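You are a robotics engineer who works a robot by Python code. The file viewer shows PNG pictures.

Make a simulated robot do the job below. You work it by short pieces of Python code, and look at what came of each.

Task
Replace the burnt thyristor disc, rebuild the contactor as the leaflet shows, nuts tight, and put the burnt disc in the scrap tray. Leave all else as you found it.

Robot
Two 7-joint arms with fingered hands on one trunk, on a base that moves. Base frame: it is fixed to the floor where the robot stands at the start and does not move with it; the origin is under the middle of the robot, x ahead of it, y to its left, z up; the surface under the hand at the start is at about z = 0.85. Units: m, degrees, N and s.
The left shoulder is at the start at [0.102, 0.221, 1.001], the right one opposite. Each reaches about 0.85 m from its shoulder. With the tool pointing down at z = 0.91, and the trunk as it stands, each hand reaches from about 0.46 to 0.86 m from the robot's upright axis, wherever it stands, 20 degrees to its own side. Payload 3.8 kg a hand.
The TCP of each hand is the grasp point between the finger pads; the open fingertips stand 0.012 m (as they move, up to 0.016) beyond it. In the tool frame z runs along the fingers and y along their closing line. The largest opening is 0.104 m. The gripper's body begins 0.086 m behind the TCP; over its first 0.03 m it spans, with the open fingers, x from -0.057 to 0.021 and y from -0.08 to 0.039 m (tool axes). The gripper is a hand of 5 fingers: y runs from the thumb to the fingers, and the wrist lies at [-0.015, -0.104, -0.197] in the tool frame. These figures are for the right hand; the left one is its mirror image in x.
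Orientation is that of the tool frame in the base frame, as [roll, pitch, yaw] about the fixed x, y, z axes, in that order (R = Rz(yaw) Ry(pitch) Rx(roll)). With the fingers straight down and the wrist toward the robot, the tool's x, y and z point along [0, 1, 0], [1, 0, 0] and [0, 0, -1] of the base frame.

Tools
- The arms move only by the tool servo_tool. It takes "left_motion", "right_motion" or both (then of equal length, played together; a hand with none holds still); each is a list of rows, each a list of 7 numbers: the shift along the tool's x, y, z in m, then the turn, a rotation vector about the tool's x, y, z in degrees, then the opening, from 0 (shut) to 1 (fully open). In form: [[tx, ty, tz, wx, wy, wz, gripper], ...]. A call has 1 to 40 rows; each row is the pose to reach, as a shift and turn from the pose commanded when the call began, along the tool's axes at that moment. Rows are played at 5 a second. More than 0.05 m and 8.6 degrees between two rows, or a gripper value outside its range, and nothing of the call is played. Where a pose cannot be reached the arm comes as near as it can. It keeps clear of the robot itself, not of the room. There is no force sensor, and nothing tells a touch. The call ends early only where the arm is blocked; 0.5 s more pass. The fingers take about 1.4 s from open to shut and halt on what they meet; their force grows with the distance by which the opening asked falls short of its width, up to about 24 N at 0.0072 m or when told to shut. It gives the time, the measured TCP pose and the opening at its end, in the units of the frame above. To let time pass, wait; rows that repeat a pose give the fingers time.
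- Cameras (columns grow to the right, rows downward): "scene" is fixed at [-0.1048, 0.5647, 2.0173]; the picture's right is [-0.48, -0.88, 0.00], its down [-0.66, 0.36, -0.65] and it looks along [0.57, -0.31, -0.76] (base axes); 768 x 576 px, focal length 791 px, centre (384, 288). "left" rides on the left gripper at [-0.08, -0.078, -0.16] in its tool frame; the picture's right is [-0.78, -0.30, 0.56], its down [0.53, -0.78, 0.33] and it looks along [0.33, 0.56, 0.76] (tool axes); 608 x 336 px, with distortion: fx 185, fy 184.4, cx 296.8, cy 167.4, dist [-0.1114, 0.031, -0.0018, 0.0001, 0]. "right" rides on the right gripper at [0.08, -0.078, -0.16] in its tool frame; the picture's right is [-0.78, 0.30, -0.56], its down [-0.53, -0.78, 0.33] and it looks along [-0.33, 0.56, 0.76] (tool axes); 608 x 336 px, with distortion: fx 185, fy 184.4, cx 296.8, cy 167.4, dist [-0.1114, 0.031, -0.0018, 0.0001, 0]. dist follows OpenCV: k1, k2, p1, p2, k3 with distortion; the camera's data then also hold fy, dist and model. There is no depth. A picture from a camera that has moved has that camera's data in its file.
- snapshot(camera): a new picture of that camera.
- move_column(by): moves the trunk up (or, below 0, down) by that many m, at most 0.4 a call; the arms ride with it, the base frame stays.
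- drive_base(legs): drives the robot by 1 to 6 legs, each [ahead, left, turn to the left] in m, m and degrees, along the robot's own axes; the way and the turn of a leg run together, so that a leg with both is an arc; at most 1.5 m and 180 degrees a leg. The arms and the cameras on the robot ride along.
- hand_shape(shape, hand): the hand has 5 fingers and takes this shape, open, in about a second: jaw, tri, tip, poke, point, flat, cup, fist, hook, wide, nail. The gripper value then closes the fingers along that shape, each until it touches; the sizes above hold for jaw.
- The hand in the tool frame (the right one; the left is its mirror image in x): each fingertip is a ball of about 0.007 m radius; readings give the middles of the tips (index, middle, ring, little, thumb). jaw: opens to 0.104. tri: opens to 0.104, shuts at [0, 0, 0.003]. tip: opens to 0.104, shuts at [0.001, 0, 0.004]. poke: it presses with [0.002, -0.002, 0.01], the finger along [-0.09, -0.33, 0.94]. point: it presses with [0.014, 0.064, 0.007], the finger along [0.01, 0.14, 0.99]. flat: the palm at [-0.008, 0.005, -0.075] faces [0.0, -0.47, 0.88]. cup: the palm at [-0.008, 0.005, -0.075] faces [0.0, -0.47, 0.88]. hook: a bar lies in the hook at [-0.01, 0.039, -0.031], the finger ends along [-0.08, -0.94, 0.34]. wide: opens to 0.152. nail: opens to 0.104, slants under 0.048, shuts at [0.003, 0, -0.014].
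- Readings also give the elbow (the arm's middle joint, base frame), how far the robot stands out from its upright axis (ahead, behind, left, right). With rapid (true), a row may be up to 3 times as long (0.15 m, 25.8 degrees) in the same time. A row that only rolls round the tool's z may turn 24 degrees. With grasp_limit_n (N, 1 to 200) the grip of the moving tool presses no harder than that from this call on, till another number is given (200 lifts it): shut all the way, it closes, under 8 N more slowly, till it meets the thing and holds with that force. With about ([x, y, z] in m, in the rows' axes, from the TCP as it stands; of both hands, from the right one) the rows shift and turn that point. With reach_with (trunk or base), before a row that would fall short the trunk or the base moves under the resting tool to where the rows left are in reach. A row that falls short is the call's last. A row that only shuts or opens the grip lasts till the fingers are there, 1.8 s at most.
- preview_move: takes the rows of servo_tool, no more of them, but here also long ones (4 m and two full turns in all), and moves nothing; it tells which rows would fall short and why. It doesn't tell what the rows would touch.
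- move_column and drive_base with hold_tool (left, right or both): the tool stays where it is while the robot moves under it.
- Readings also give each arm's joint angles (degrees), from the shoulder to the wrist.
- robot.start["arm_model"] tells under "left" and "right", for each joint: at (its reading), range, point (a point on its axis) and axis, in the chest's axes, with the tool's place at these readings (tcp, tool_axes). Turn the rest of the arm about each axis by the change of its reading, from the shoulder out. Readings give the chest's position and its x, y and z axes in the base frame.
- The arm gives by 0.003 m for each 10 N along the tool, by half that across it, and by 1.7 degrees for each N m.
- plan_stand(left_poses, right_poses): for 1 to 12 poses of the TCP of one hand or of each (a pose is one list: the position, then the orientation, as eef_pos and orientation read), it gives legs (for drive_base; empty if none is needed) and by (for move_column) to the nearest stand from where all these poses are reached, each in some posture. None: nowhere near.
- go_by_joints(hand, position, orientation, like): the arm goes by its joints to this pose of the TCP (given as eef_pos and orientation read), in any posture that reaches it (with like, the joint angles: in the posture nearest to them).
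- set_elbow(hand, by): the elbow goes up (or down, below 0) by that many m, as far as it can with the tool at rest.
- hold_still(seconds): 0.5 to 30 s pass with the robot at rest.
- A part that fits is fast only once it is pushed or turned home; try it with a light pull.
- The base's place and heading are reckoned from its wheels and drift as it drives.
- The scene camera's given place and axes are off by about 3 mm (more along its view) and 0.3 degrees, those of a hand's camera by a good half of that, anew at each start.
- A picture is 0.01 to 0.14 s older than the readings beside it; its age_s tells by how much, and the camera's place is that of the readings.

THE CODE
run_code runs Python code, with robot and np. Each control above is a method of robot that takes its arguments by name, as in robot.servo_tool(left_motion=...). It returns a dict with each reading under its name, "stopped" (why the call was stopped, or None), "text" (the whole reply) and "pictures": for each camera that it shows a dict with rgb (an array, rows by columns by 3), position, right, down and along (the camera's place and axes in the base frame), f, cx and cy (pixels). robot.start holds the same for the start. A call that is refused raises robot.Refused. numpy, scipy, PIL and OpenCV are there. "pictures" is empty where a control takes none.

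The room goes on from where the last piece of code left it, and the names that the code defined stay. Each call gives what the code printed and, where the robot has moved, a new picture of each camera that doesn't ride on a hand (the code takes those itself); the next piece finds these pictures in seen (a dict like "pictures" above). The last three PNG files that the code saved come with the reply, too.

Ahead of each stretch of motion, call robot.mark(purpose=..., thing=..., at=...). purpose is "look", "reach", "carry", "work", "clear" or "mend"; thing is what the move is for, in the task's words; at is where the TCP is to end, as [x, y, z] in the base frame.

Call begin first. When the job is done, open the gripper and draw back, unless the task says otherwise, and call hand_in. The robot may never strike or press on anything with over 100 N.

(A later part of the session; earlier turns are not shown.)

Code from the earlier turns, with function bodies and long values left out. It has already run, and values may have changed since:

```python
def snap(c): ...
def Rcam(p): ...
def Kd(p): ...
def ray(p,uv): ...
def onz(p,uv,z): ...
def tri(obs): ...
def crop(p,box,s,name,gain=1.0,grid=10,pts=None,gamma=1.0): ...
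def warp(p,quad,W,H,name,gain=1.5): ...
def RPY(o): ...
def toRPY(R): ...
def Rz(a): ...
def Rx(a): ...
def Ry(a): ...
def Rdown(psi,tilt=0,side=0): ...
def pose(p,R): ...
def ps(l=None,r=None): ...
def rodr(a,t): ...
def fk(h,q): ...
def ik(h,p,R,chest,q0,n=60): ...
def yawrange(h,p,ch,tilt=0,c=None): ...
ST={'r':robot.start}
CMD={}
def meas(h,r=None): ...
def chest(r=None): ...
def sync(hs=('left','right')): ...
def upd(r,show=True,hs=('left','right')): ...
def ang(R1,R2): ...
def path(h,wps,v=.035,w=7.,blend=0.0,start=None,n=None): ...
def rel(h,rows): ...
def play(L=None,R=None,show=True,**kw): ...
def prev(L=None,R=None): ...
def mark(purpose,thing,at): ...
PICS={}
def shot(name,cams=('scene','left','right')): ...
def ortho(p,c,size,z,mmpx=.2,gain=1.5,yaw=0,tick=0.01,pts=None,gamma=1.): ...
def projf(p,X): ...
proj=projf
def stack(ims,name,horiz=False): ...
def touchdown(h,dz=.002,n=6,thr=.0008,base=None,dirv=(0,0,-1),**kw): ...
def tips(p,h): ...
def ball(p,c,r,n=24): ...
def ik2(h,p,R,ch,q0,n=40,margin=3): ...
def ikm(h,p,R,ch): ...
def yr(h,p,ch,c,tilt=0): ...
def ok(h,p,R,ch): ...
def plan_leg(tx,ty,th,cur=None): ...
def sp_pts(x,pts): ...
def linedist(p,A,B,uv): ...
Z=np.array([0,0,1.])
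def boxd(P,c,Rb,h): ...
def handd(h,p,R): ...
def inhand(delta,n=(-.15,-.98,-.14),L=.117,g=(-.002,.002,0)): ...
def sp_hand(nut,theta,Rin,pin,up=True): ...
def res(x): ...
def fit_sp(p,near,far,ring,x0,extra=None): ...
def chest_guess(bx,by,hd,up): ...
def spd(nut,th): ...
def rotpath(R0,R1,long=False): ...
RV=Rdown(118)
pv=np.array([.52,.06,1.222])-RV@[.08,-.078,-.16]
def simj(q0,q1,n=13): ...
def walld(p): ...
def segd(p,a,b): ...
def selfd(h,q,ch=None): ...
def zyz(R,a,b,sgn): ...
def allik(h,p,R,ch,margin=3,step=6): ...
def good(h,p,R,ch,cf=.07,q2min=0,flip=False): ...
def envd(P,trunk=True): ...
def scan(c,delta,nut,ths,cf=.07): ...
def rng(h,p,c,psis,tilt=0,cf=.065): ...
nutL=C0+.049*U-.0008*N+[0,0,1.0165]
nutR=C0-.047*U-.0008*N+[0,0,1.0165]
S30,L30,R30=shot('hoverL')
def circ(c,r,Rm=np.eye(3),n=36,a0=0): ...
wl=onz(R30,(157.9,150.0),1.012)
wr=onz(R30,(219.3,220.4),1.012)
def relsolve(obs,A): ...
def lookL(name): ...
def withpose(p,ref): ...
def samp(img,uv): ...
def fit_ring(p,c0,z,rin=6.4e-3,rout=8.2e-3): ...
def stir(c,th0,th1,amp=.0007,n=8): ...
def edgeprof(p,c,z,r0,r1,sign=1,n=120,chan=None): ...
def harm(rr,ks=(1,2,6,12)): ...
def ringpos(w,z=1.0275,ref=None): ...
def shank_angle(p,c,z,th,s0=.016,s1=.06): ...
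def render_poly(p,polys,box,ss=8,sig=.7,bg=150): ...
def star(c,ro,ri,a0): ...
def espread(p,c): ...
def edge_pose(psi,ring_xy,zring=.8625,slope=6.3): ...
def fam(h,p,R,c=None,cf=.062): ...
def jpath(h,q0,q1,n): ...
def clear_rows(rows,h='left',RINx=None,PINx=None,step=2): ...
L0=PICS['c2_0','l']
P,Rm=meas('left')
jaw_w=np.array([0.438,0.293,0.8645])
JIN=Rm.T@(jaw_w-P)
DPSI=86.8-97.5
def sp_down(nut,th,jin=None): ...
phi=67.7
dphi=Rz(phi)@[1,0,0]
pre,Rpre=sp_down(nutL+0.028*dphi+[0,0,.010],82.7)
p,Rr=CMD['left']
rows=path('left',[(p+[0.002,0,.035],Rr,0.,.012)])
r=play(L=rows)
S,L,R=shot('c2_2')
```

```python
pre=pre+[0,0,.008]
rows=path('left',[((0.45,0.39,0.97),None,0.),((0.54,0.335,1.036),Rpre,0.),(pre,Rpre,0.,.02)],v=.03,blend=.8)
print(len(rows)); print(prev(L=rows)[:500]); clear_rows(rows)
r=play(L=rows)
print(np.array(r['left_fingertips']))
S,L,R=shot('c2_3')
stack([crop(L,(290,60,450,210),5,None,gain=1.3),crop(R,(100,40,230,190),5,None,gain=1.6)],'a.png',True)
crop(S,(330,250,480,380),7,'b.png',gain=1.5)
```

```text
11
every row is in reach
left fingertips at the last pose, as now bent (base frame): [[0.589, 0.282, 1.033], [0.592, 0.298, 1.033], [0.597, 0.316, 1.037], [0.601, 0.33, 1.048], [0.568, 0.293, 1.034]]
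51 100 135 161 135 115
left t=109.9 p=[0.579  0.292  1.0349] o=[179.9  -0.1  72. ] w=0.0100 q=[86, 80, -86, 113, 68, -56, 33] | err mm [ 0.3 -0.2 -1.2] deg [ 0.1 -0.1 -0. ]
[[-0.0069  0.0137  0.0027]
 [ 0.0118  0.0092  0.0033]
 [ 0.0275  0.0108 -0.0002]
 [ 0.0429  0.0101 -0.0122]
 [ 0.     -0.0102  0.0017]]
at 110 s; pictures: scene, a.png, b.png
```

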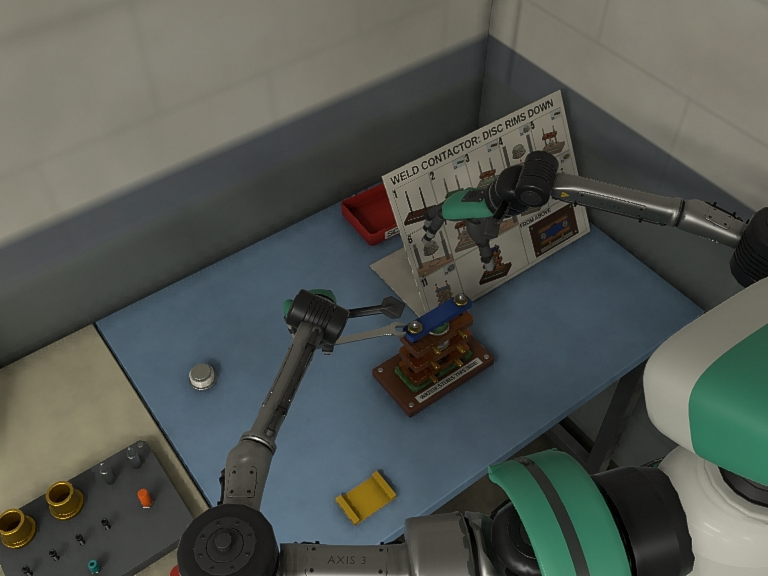

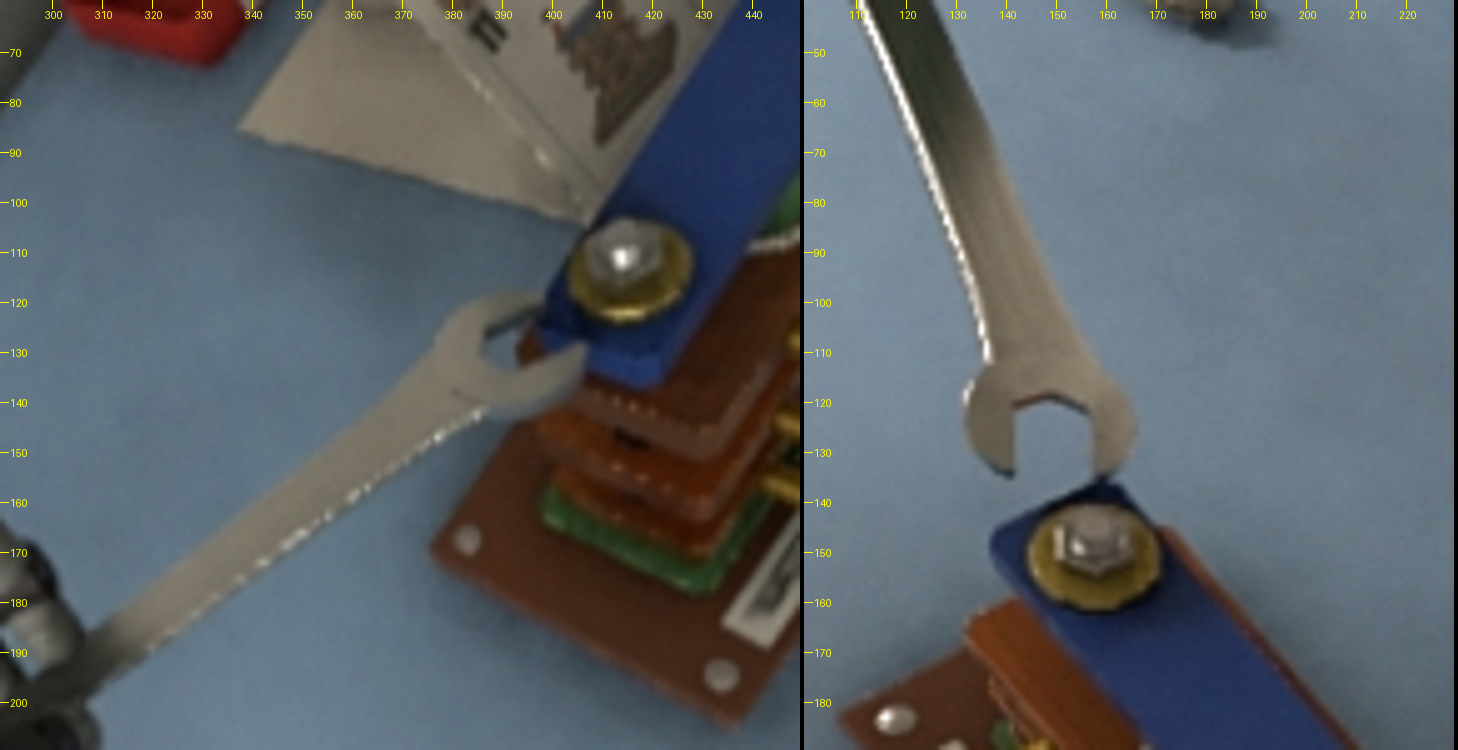

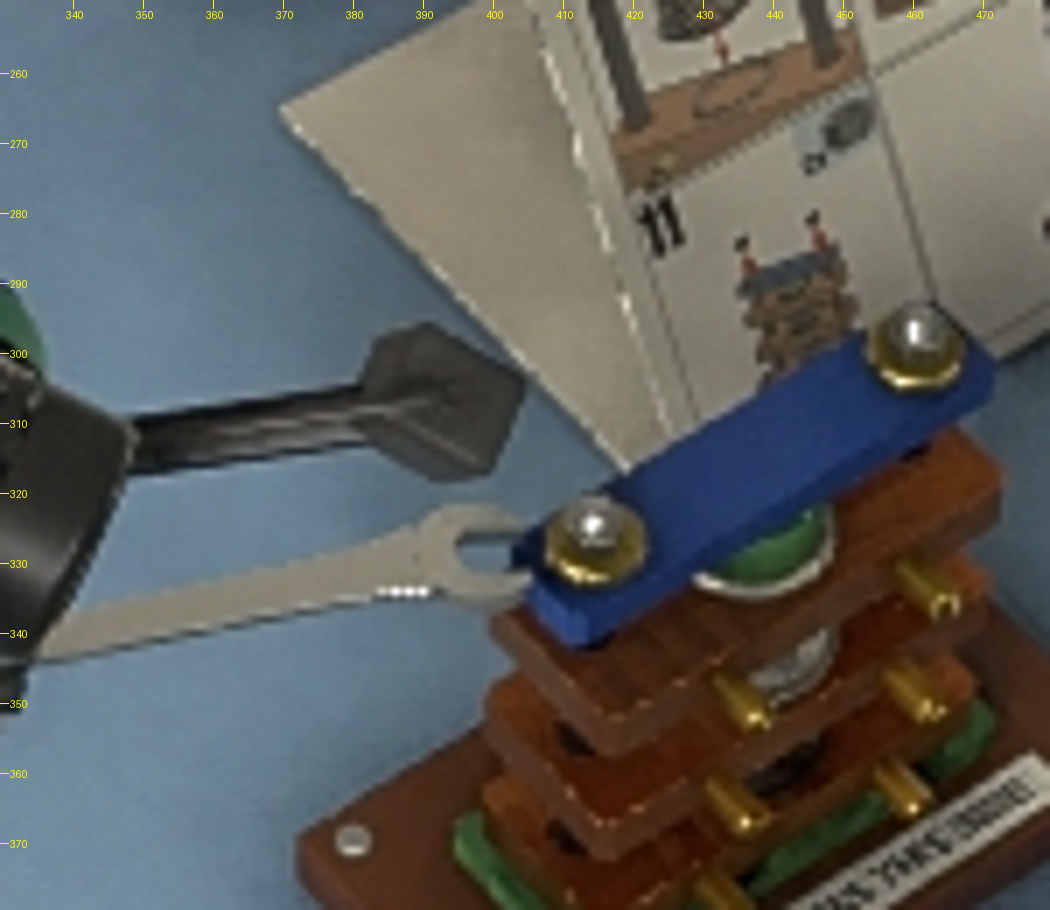

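```python
stack([crop(L,(370,95,435,150),14,None,gain=1.6,grid=5),crop(R,(125,105,180,165),13,None,gain=1.8,grid=5)],'a.png',True)
im1=ortho(L0,(0.4125,0.295),(0.045,0.06),0.8665,mmpx=.05,gain=1.4,tick=.005,yaw=-17); im1.save('b.png')
```

```text
at 110 s; pictures: a.png, b.png
```

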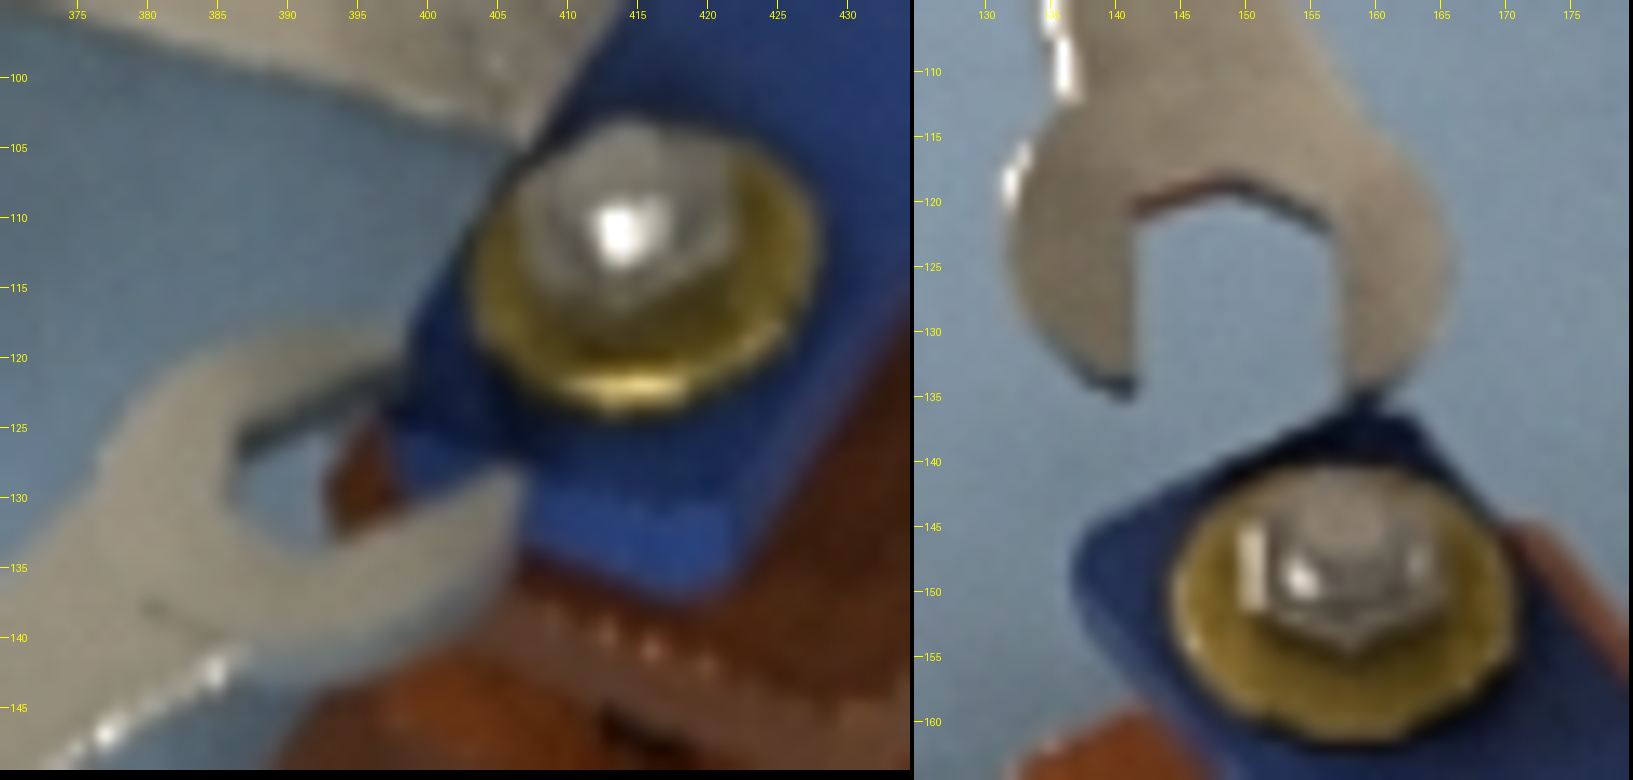

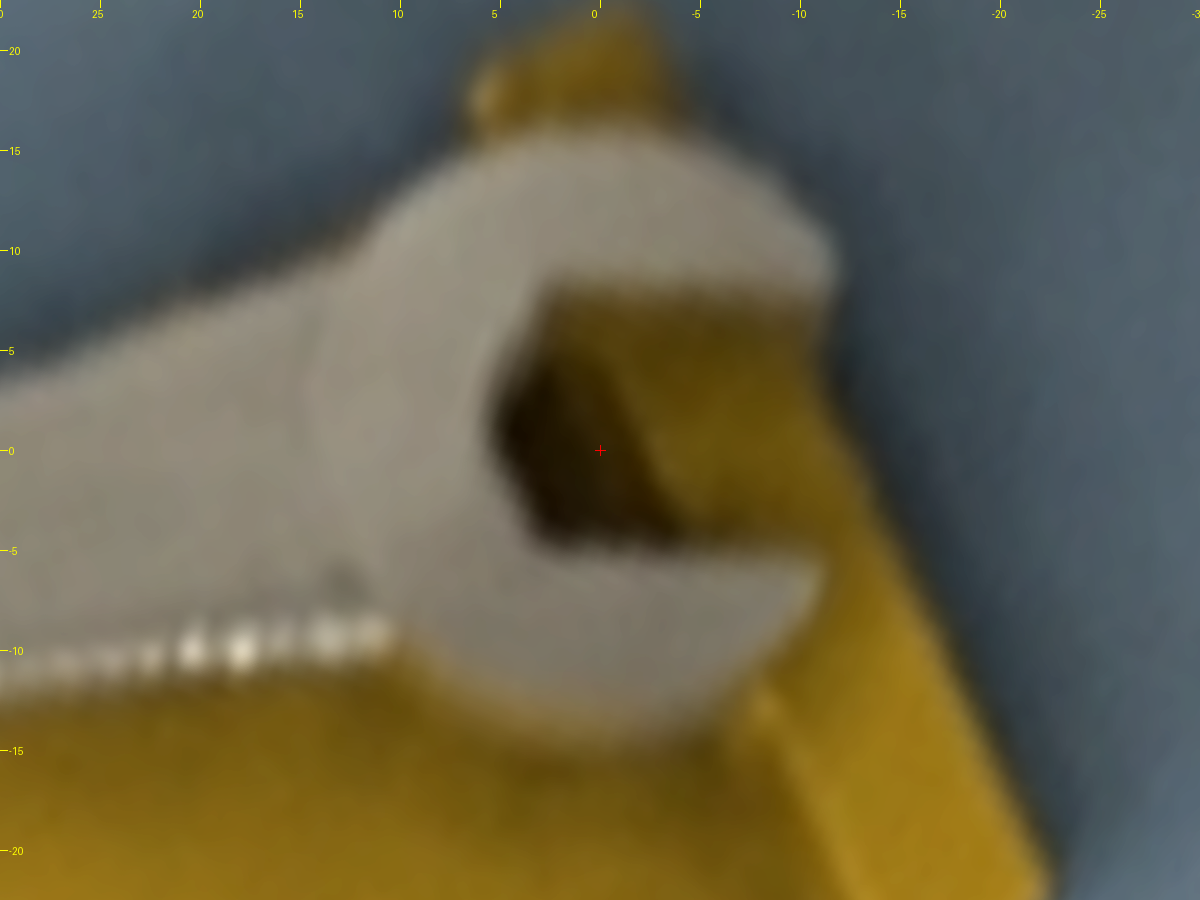

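```python
Rp=withpose(R,R30)
A=np.array([*wl[:2],1.012]); print(wl, proj(Rp,A), proj(L,A), proj(S,A))
for nm,ul,ur in (('near tip',(406.7,127.7),(141.3,133.3)),('throat',(385.7,129.5),(148.5,118)),('far corner',(386.3,125),(156.5,120.7)),('near corner',(391.5,133.5),(141.3,119.8))):
    print(nm,relsolve([(L,(0,0,0),(415.4,112.6),ul),(Rp,(0,0,0),(157.9,150.0),ur)],A))
print(tips(L,'left'))
crop(R,(60,0,200,170),6,'a.png',gain=1.6)
crop(L,(250,160,350,230),12,'b.png',gain=1.8)
```

```text
[0.5546 0.1436 1.012 ] [[157.9 150. ]] [[423.7721 113.5032]] [[416.2656 328.2805]]
near tip (array([-5.805 , 19.8645,  5.5719]), array([ 0.05,  0.02,  0.04, -0.04]))
throat (array([ 7.2006, 32.2504,  8.6156]), array([ 0.5 ,  0.25,  0.4 , -0.43]))
far corner (array([11.8601, 27.3911,  6.8439]), array([-0.42, -0.21, -0.33,  0.36]))
near corner (array([ 0.4788, 32.6467,  7.8721]), array([ 0.31,  0.16,  0.25, -0.27]))
[[0.5899 0.2812 1.0322]
 [0.5914 0.3004 1.0316]
 [0.5978 0.3148 1.0352]
 [0.6018 0.3297 1.0472]
 [0.5693 0.2952 1.0332]]
at 110 s; pictures: a.png, b.png
```

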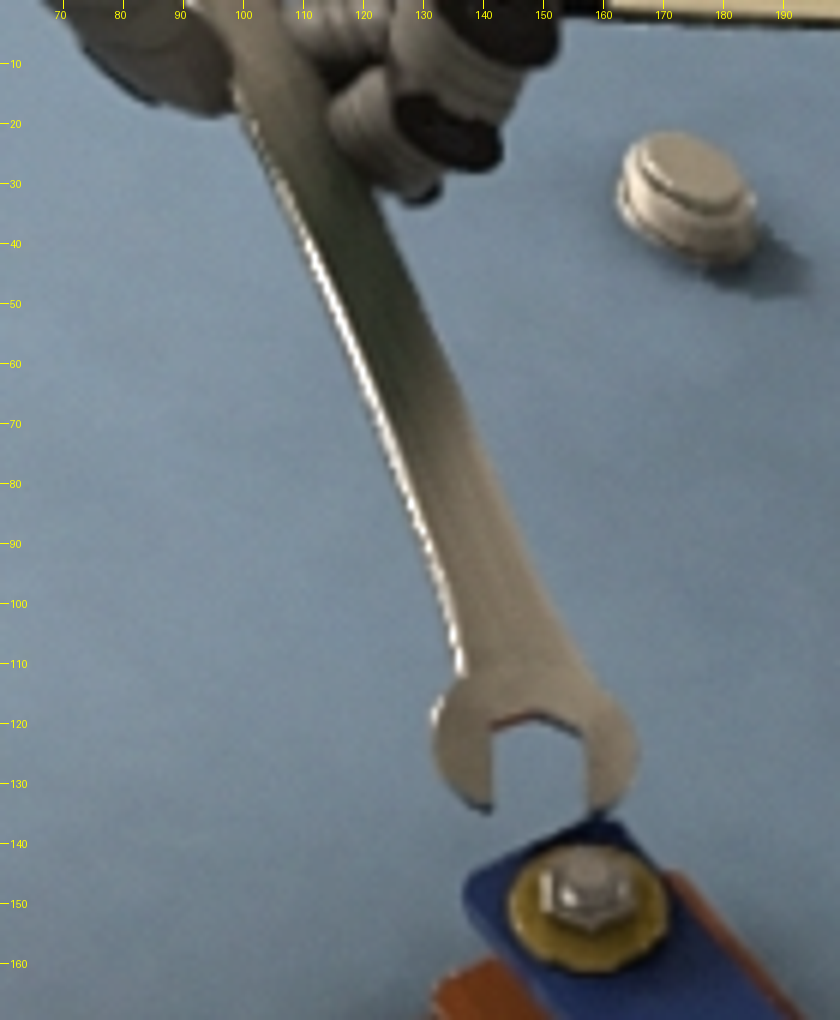

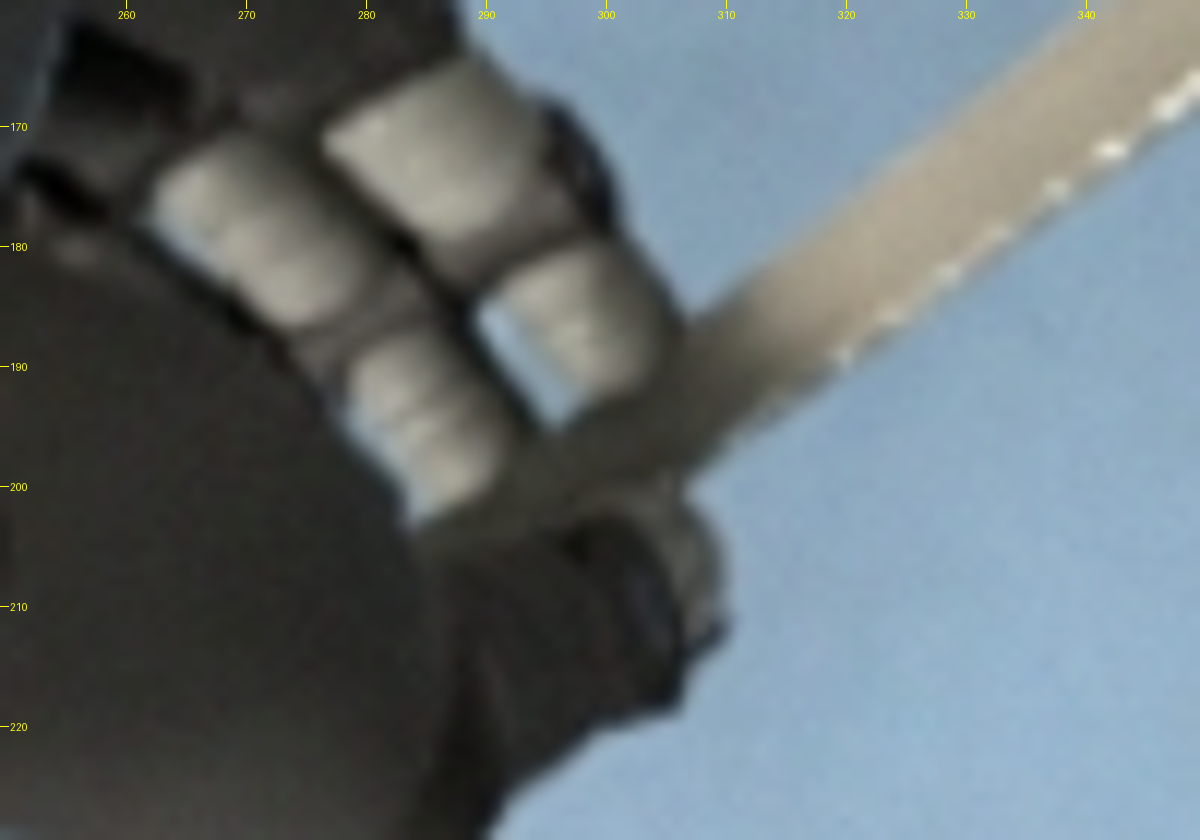

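```python
print(tri([(L,(415.4,112.6)),(Rp,(157.9,150.0))]))
print(tri([(L,(415.4,112.6)),(Rp,(157.9,150.0)),(S,(414.6,327.2))]))
print(tri([(Rp,(157.9,150.0)),(S,(414.6,327.2))]))
print(L['position'],meas('left'), ST['r']['left_eef_pos'])
off=np.array([415.4,112.6])-proj(L,A)[0]
print(proj(L,A+np.array([5.6,14.6,4.5])/1e3)+off)
crop(L,(330,0,560,200),5,'a.png',gain=1.5,pts=proj(L,[A,[*wr[:2],1.012]]))
```

```text
(array([0.5583, 0.1454, 1.0113]), [array([3.83, 1.12]), array([ 2.84, -2.5 ])])
(array([0.5582, 0.1452, 1.0116]), [array([4.1 , 0.84]), array([ 2.82, -2.37]), array([-0.28,  0.06])])
(array([0.5559, 0.1445, 1.0124]), [array([ 0.88, -1.31]), array([0.81, 0.57])])
[0.4804 0.2385 1.1947] (array([0.579 , 0.292 , 1.0349]), array([[ 0.309 ,  0.9511,  0.0022],
       [ 0.9511, -0.309 ,  0.0011],
       [ 0.0017,  0.0017, -1.    ]])) [0.579, 0.292, 1.0349]
[[400.1616 118.9787]]
at 110 s; pictures: a.png
```

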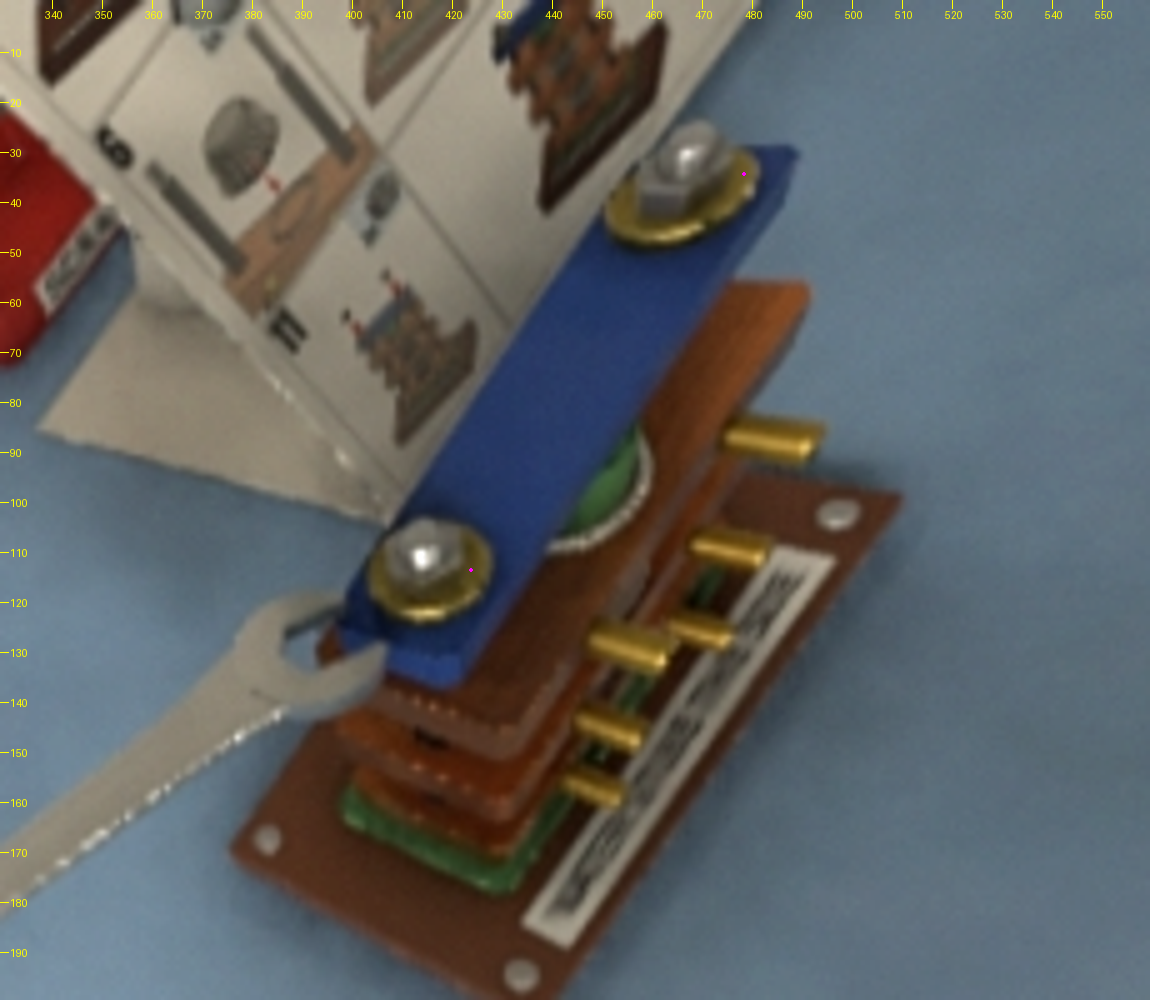

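```python
def topv(Rp,c,yaw,z=1.018,size=(0.06,0.05),mm=.07,pts=None): return ortho(Rp,c,size,z,mmpx=mm,gain=1.8,yaw=yaw,tick=.005,pts=pts)
c=A+0.014*dphi
hexp=lambda c,a,r=.0075: circ([c[0],c[1],0],r,n=6,a0=a)
stack([topv(Rp,c,67.7,1.018,pts=hexp(A,7.7)),topv(Rp,c,67.7,1.0195,pts=hexp(A,7.7))],'a.png',True)
```

```text
at 110 s; pictures: a.png
```

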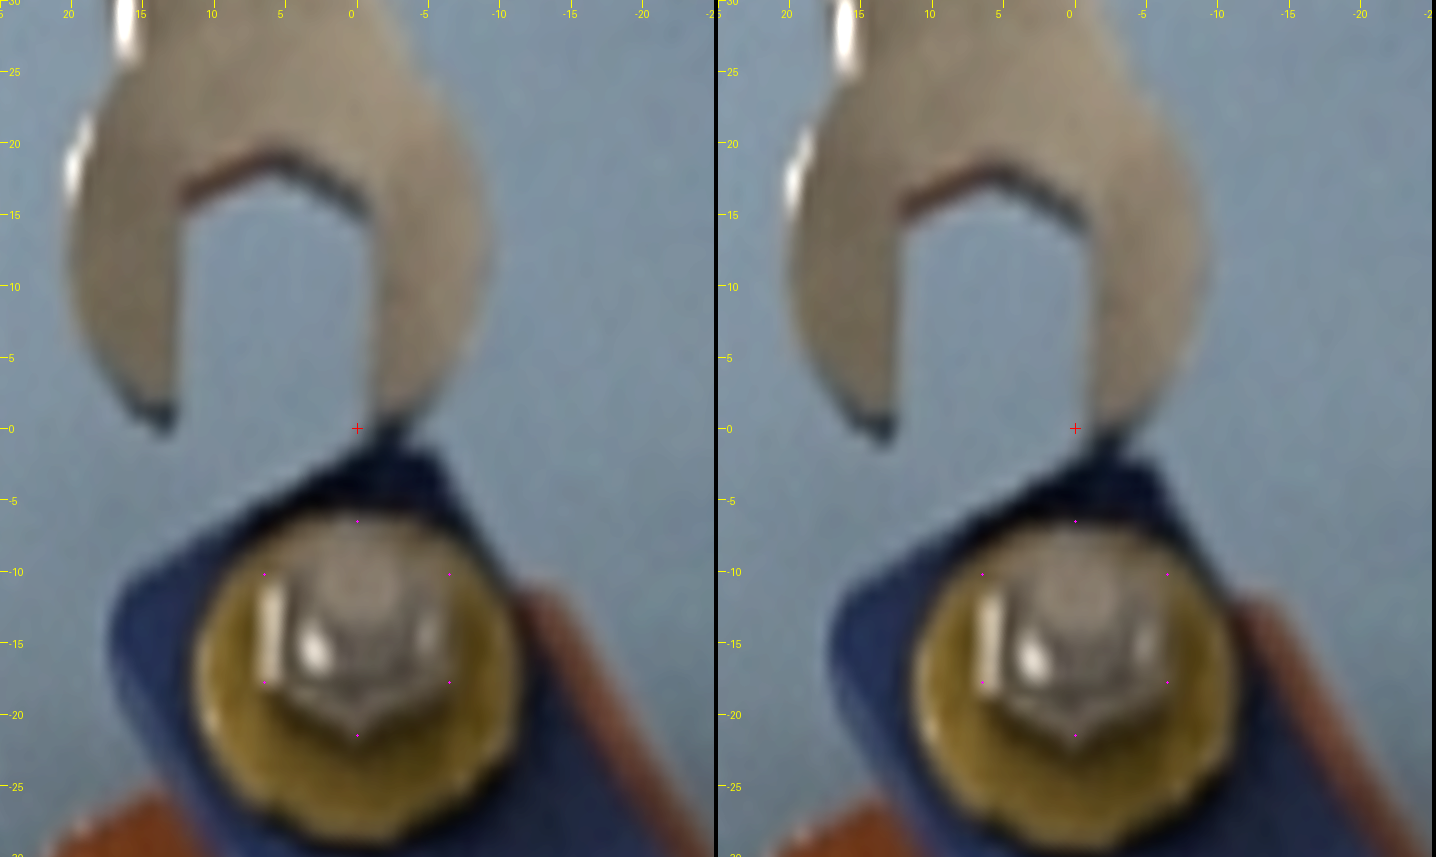

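```python
lat=Rz(phi)@[0,1,0]
def about(p,Rm,c,deg): 
    Q=Rz(deg); return np.array(c)+Q@(np.array(p)-np.array(c)),Q@Rm
p,Rr=CMD['left']
jc=A+0.026*dphi+0.0057*lat
p1,R1=about(p,Rr,jc,1.3); p1=p1-0.0057*lat
w=[(p1+[0,0,.006],R1,0.,.008),(p1+[0,0,.006]-.009*dphi,R1,0.,.008),(np.r_[(p1-.009*dphi)[:2],1.019],R1,0.,.008)]
mark('reach','left nut with the spanner',w[-1][0])
r=play(L=path('left',w,blend=.3))
print(np.array(r['left_fingertips']))
def lookN(name,A,yaw,box=(370,85,440,150)):
    S,L,R=shot(name); Rp=withpose(R,R30)
    stack([topv(Rp,A+0.010*(Rz(yaw)@[1,0,0]),yaw,1.018),crop(L,box,13,None,gain=1.6,grid=5)],'a.png',True)
    return S,L,Rp
S,L,Rp=lookN('c2_4',A,phi)
```

```text
left t=111.5 p=[0.5784 0.2831 1.017 ] o=[179.9   0.   73.1] w=0.0107 q=[84, 78, -87, 113, 65, -54, 37] | err mm [ 0.6  1.  -2. ] deg [-0.  -0.1 -0.2]
[[-0.0053  0.012   0.0031]
 [ 0.0108  0.0097  0.0034]
 [ 0.0275  0.0108 -0.0002]
 [ 0.0429  0.0101 -0.0122]
 [ 0.     -0.0102  0.0017]]
at 112 s; pictures: scene, a.png
```

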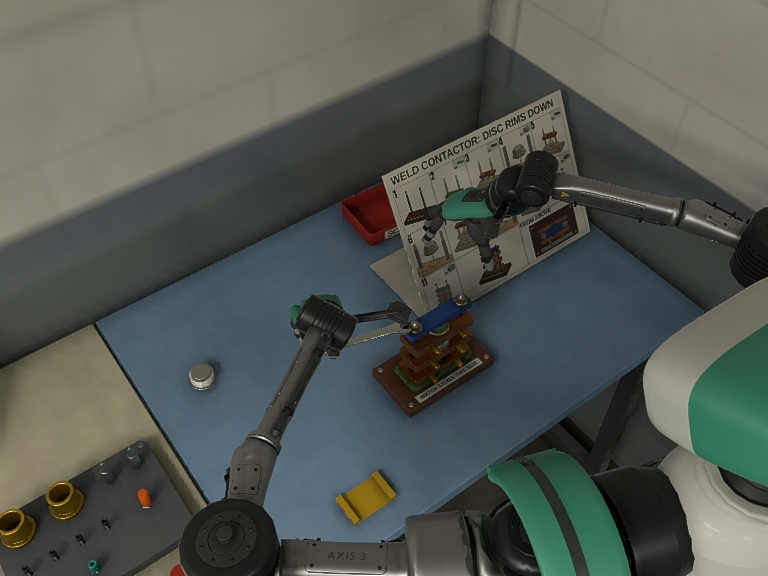

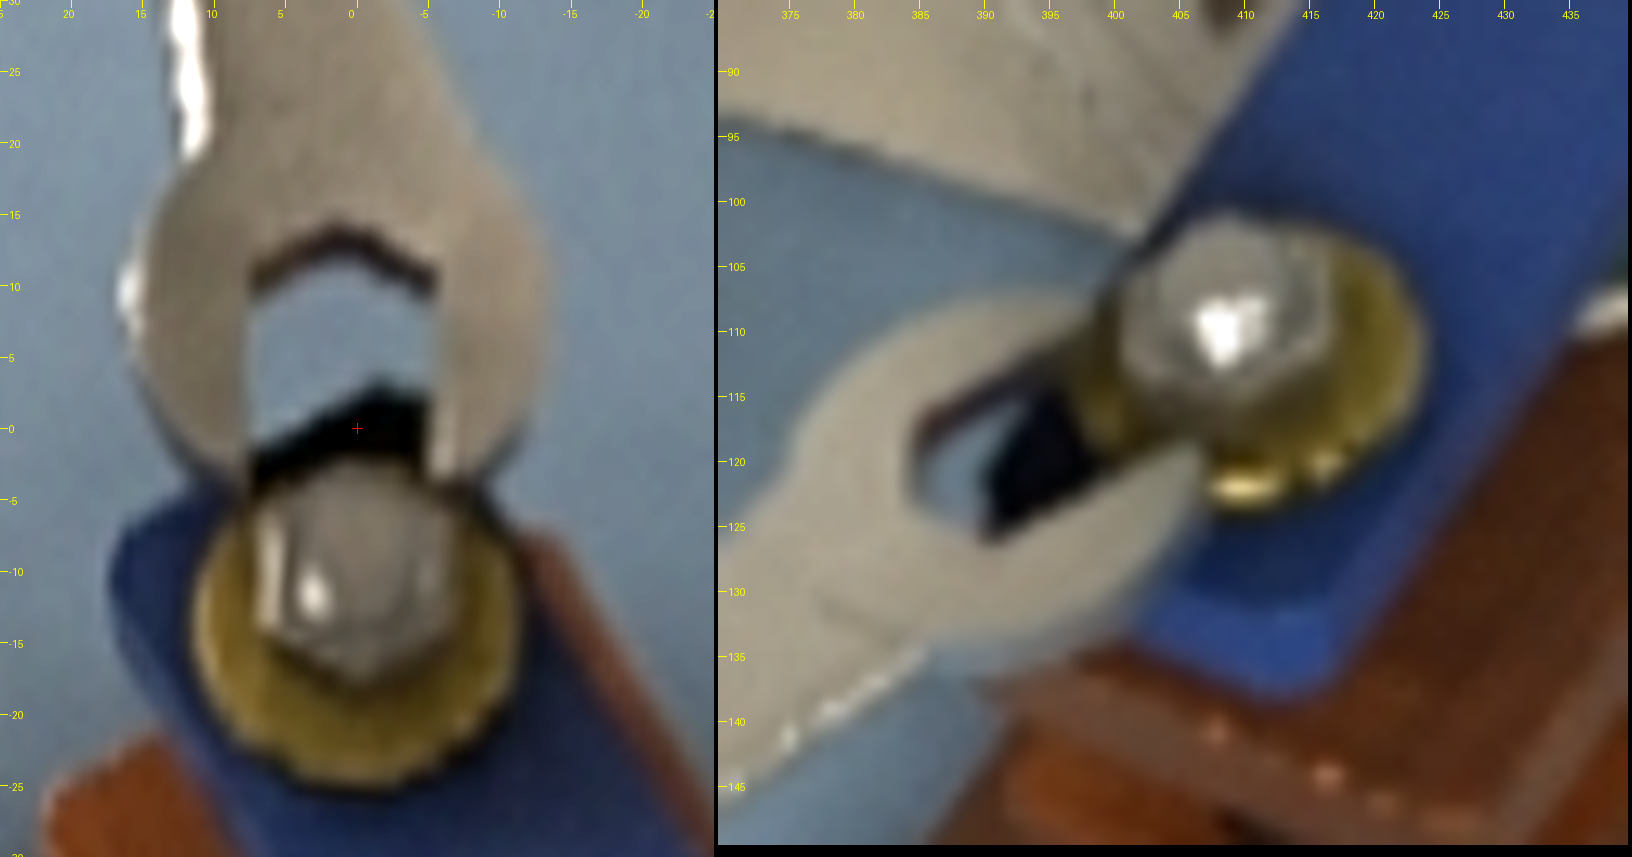

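```python
def opx(Rp,A,yaw,x,y,z=1.018,c0=.010): return proj(Rp,np.r_[(A+Rz(yaw)@[c0+x/1e3,y/1e3,0])[:2],z])[0]
for nm,ul,o in (('near tip',(406.5,118.5),(-4,7.7)),('throat',(383.6,121.5),(14.5,1.1)),('far corner',(384.8,117),(11.3,-5.5)),('near corner',(390.5,126.5),(11.3,7.6))):
    d,e=relsolve([(L,(0,0,0),(410.2,112.0),ul),(Rp,(0,0,0),(157.9,150.0),opx(Rp,A,phi,*o))],A); print(nm,(Rz(phi).T@d).round(1),e)
```

```text
near tip [7.  7.4 4.9] [ 0.46  0.22  0.38 -0.44]
throat [24.2  0.6  7.9] [ 0.67  0.31  0.54 -0.64]
far corner [21.2 -5.3  5.8] [-0.23 -0.11 -0.19  0.22]
near corner [21.7  7.3  6. ] [ 0.38  0.18  0.31 -0.36]
at 112 s; pictures: none, as the robot has not moved
```

```python
p,Rr=CMD['left']
p1=p-0.0010*lat
w=[(p1-.002*dphi,Rr,0.,.003),(p1-.0168*dphi,Rr,0.,.004)]
mark('reach','left nut with the spanner',w[-1][0])
r=play(L=path('left',w))
print(np.array(r['left_fingertips']))
S,L,Rp=lookN('c2_5',A,phi)
```

```text
left t=113.3 p=[0.5736 0.2674 1.0205] o=[179.9   0.   73.4] w=0.0107 q=[84, 77, -86, 115, 63, -56, 41] | err mm [1.2 1.2 1.5] deg [-0.  -0.1  0.1]
[[-0.0061  0.0126  0.0029]
 [ 0.0108  0.0097  0.0034]
 [ 0.0275  0.0108 -0.0002]
 [ 0.0429  0.0101 -0.0122]
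 [ 0.     -0.0102  0.0017]]
at 113 s; pictures: scene, a.png
```

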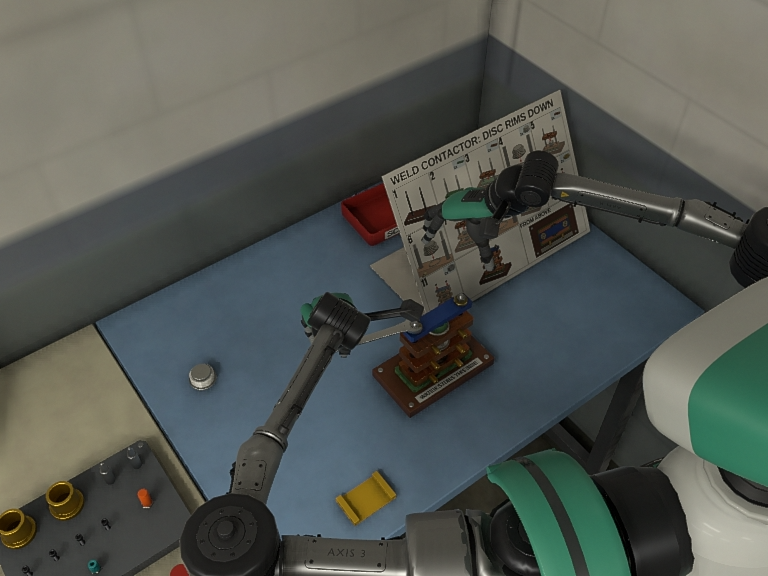

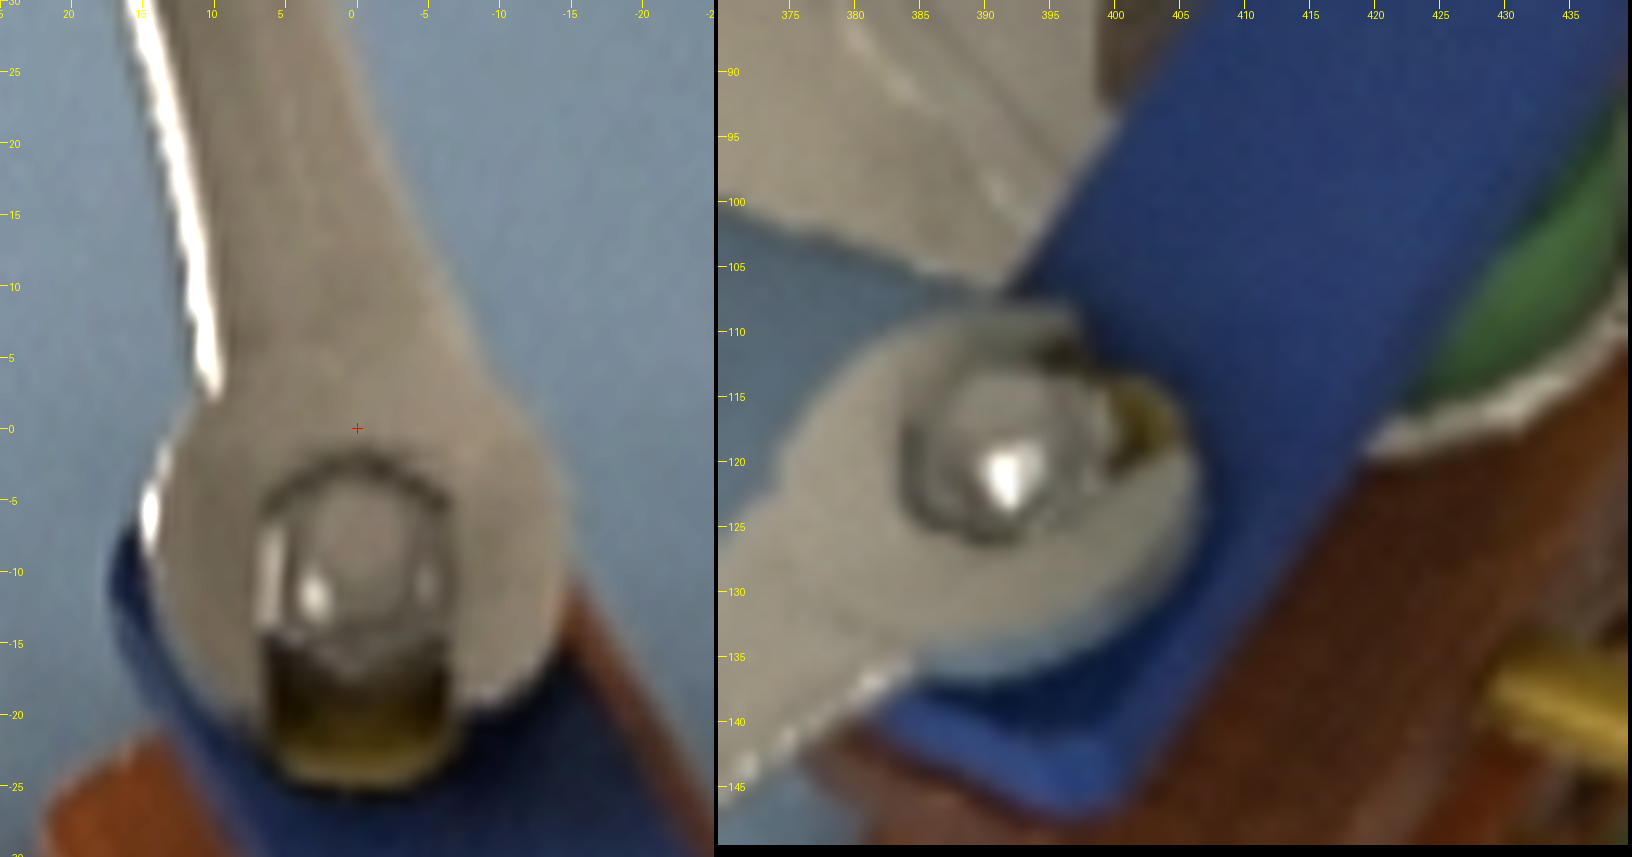

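```python
axL=np.array([0.558,0.1452,1.016])
def turn_rows(ax,deg,step=2.5,push=0.,dz=0.):
    p,Rr=CMD['left']; n=max(1,int(np.ceil(abs(deg)/step))); out=[]
    for k in range(1,n+1):
        q,Q=about(p,Rr,ax,deg*k/n); rad=(q-ax)*[1,1,0]; rad/=np.linalg.norm(rad)
        out.append((q-rad*push*min(1,k/2)+[0,0,dz*k/n],Q,0.))
    return out
rows=turn_rows(axL,7,1.75,push=.001,dz=-.001)
mark('work','left nut',rows[-1][0])
r=play(L=rows)
print(np.array(r['left_fingertips']))
S,L,Rp=lookN('c2_6',A,phi)
crop(L,(250,90,430,230),6,'b.png',gain=1.5)
```

```text
left t=114.4 p=[0.5605 0.2661 1.0173] o=[-179.8    0.2   80.4] w=0.0107 q=[83, 78, -86, 119, 57, -61, 52] | err mm [ 3.   0.1 -0.7] deg [-0.2  0.2  0.1]
[[-0.0051  0.0118  0.003 ]
 [ 0.0108  0.0097  0.0034]
 [ 0.0275  0.0108 -0.0002]
 [ 0.0429  0.0101 -0.0122]
 [-0.0002 -0.0111  0.0017]]
at 114 s; pictures: scene, a.png, b.png
```

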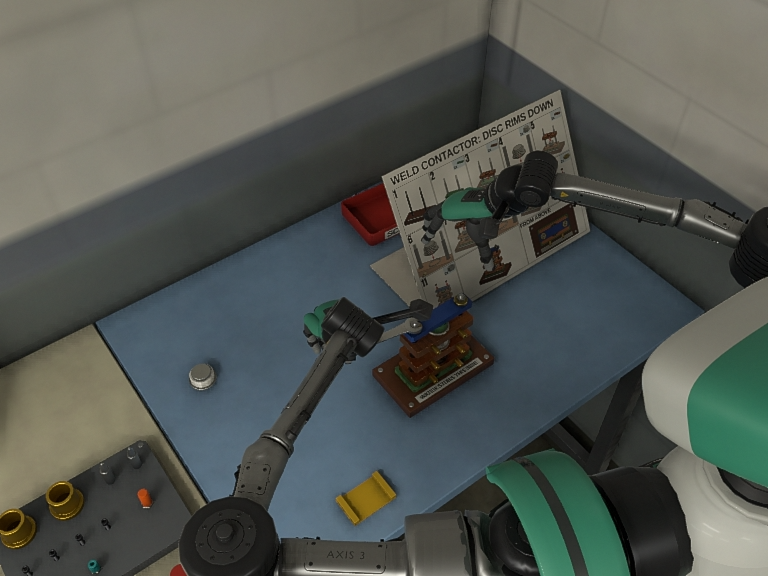

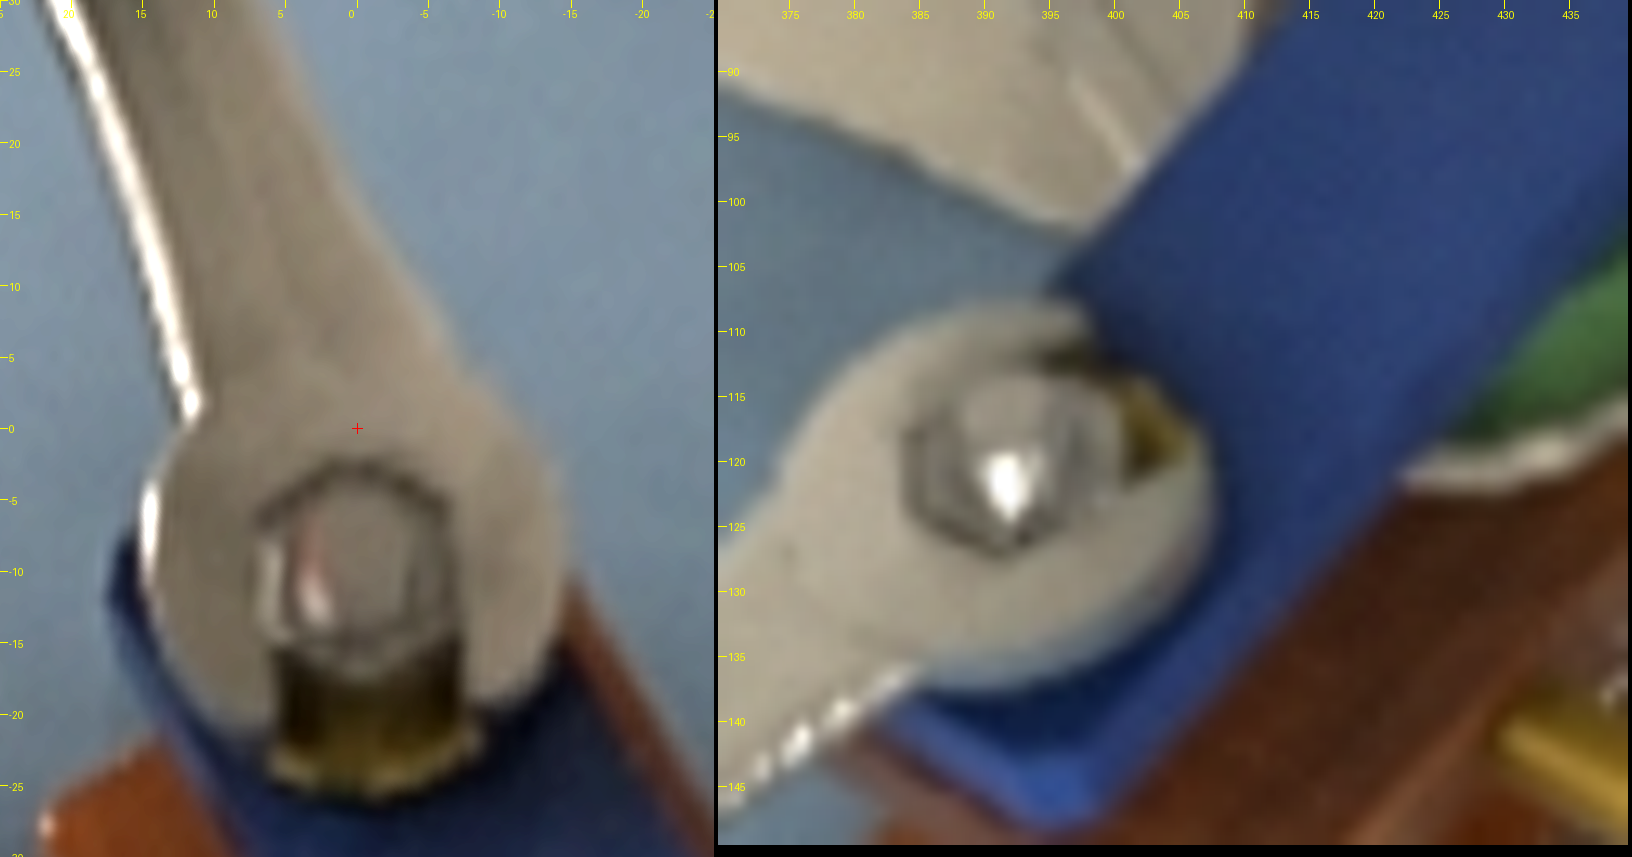

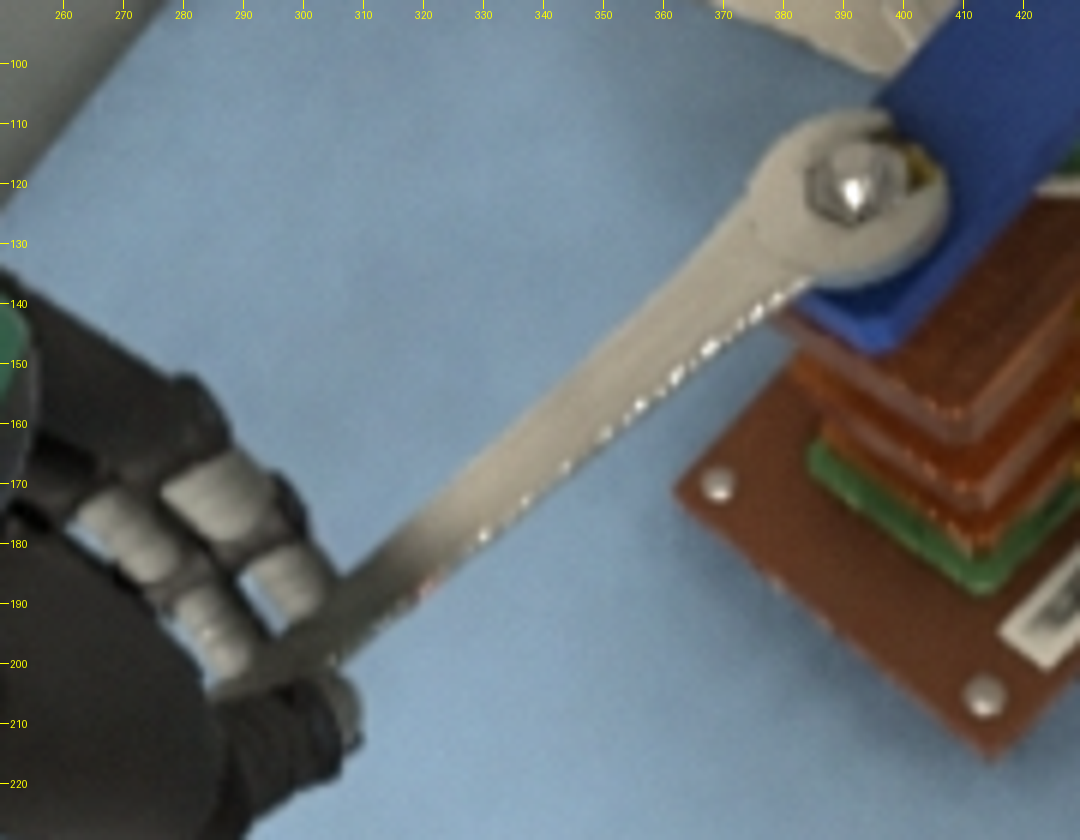

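```python
def lagT(ax):
    p,Rm=meas('left'); c,Rc=CMD['left']; rad=(c-ax)*[1,1,0]; rad/=np.linalg.norm(rad); t=np.cross(Z,rad)
    return 'lag tang %.1f rad %.1f z %.1f'%((p-c)@t*1e3,(p-c)@rad*1e3,(p-c)[2]*1e3)
rows=turn_rows(axL,14,2.8)
mark('work','left nut',rows[-1][0])
r=play(L=rows); print(lagT(axL))
print(np.array(r['left_fingertips']))
S,L,Rp=lookN('c2_7',A,phi+21)
crop(L,(250,90,430,230),6,'b.png',gain=1.5)
```

```text
left t=115.8 p=[0.5276 0.2642 1.0184] o=[179.8   0.   94.6] w=0.0101 q=[82, 78, -86, 127, 49, -73, 72] | err mm [-0.7  1.9  0.4] deg [ 0.  -0.2  0.3]
lag tang 0.2 rad 2.0 z 0.4
[[-0.0051  0.0118  0.003 ]
 [ 0.0108  0.0097  0.0034]
 [ 0.0275  0.0108 -0.0002]
 [ 0.0429  0.0101 -0.0122]
 [-0.0002 -0.0111  0.0017]]
at 116 s; pictures: scene, a.png, b.png
```

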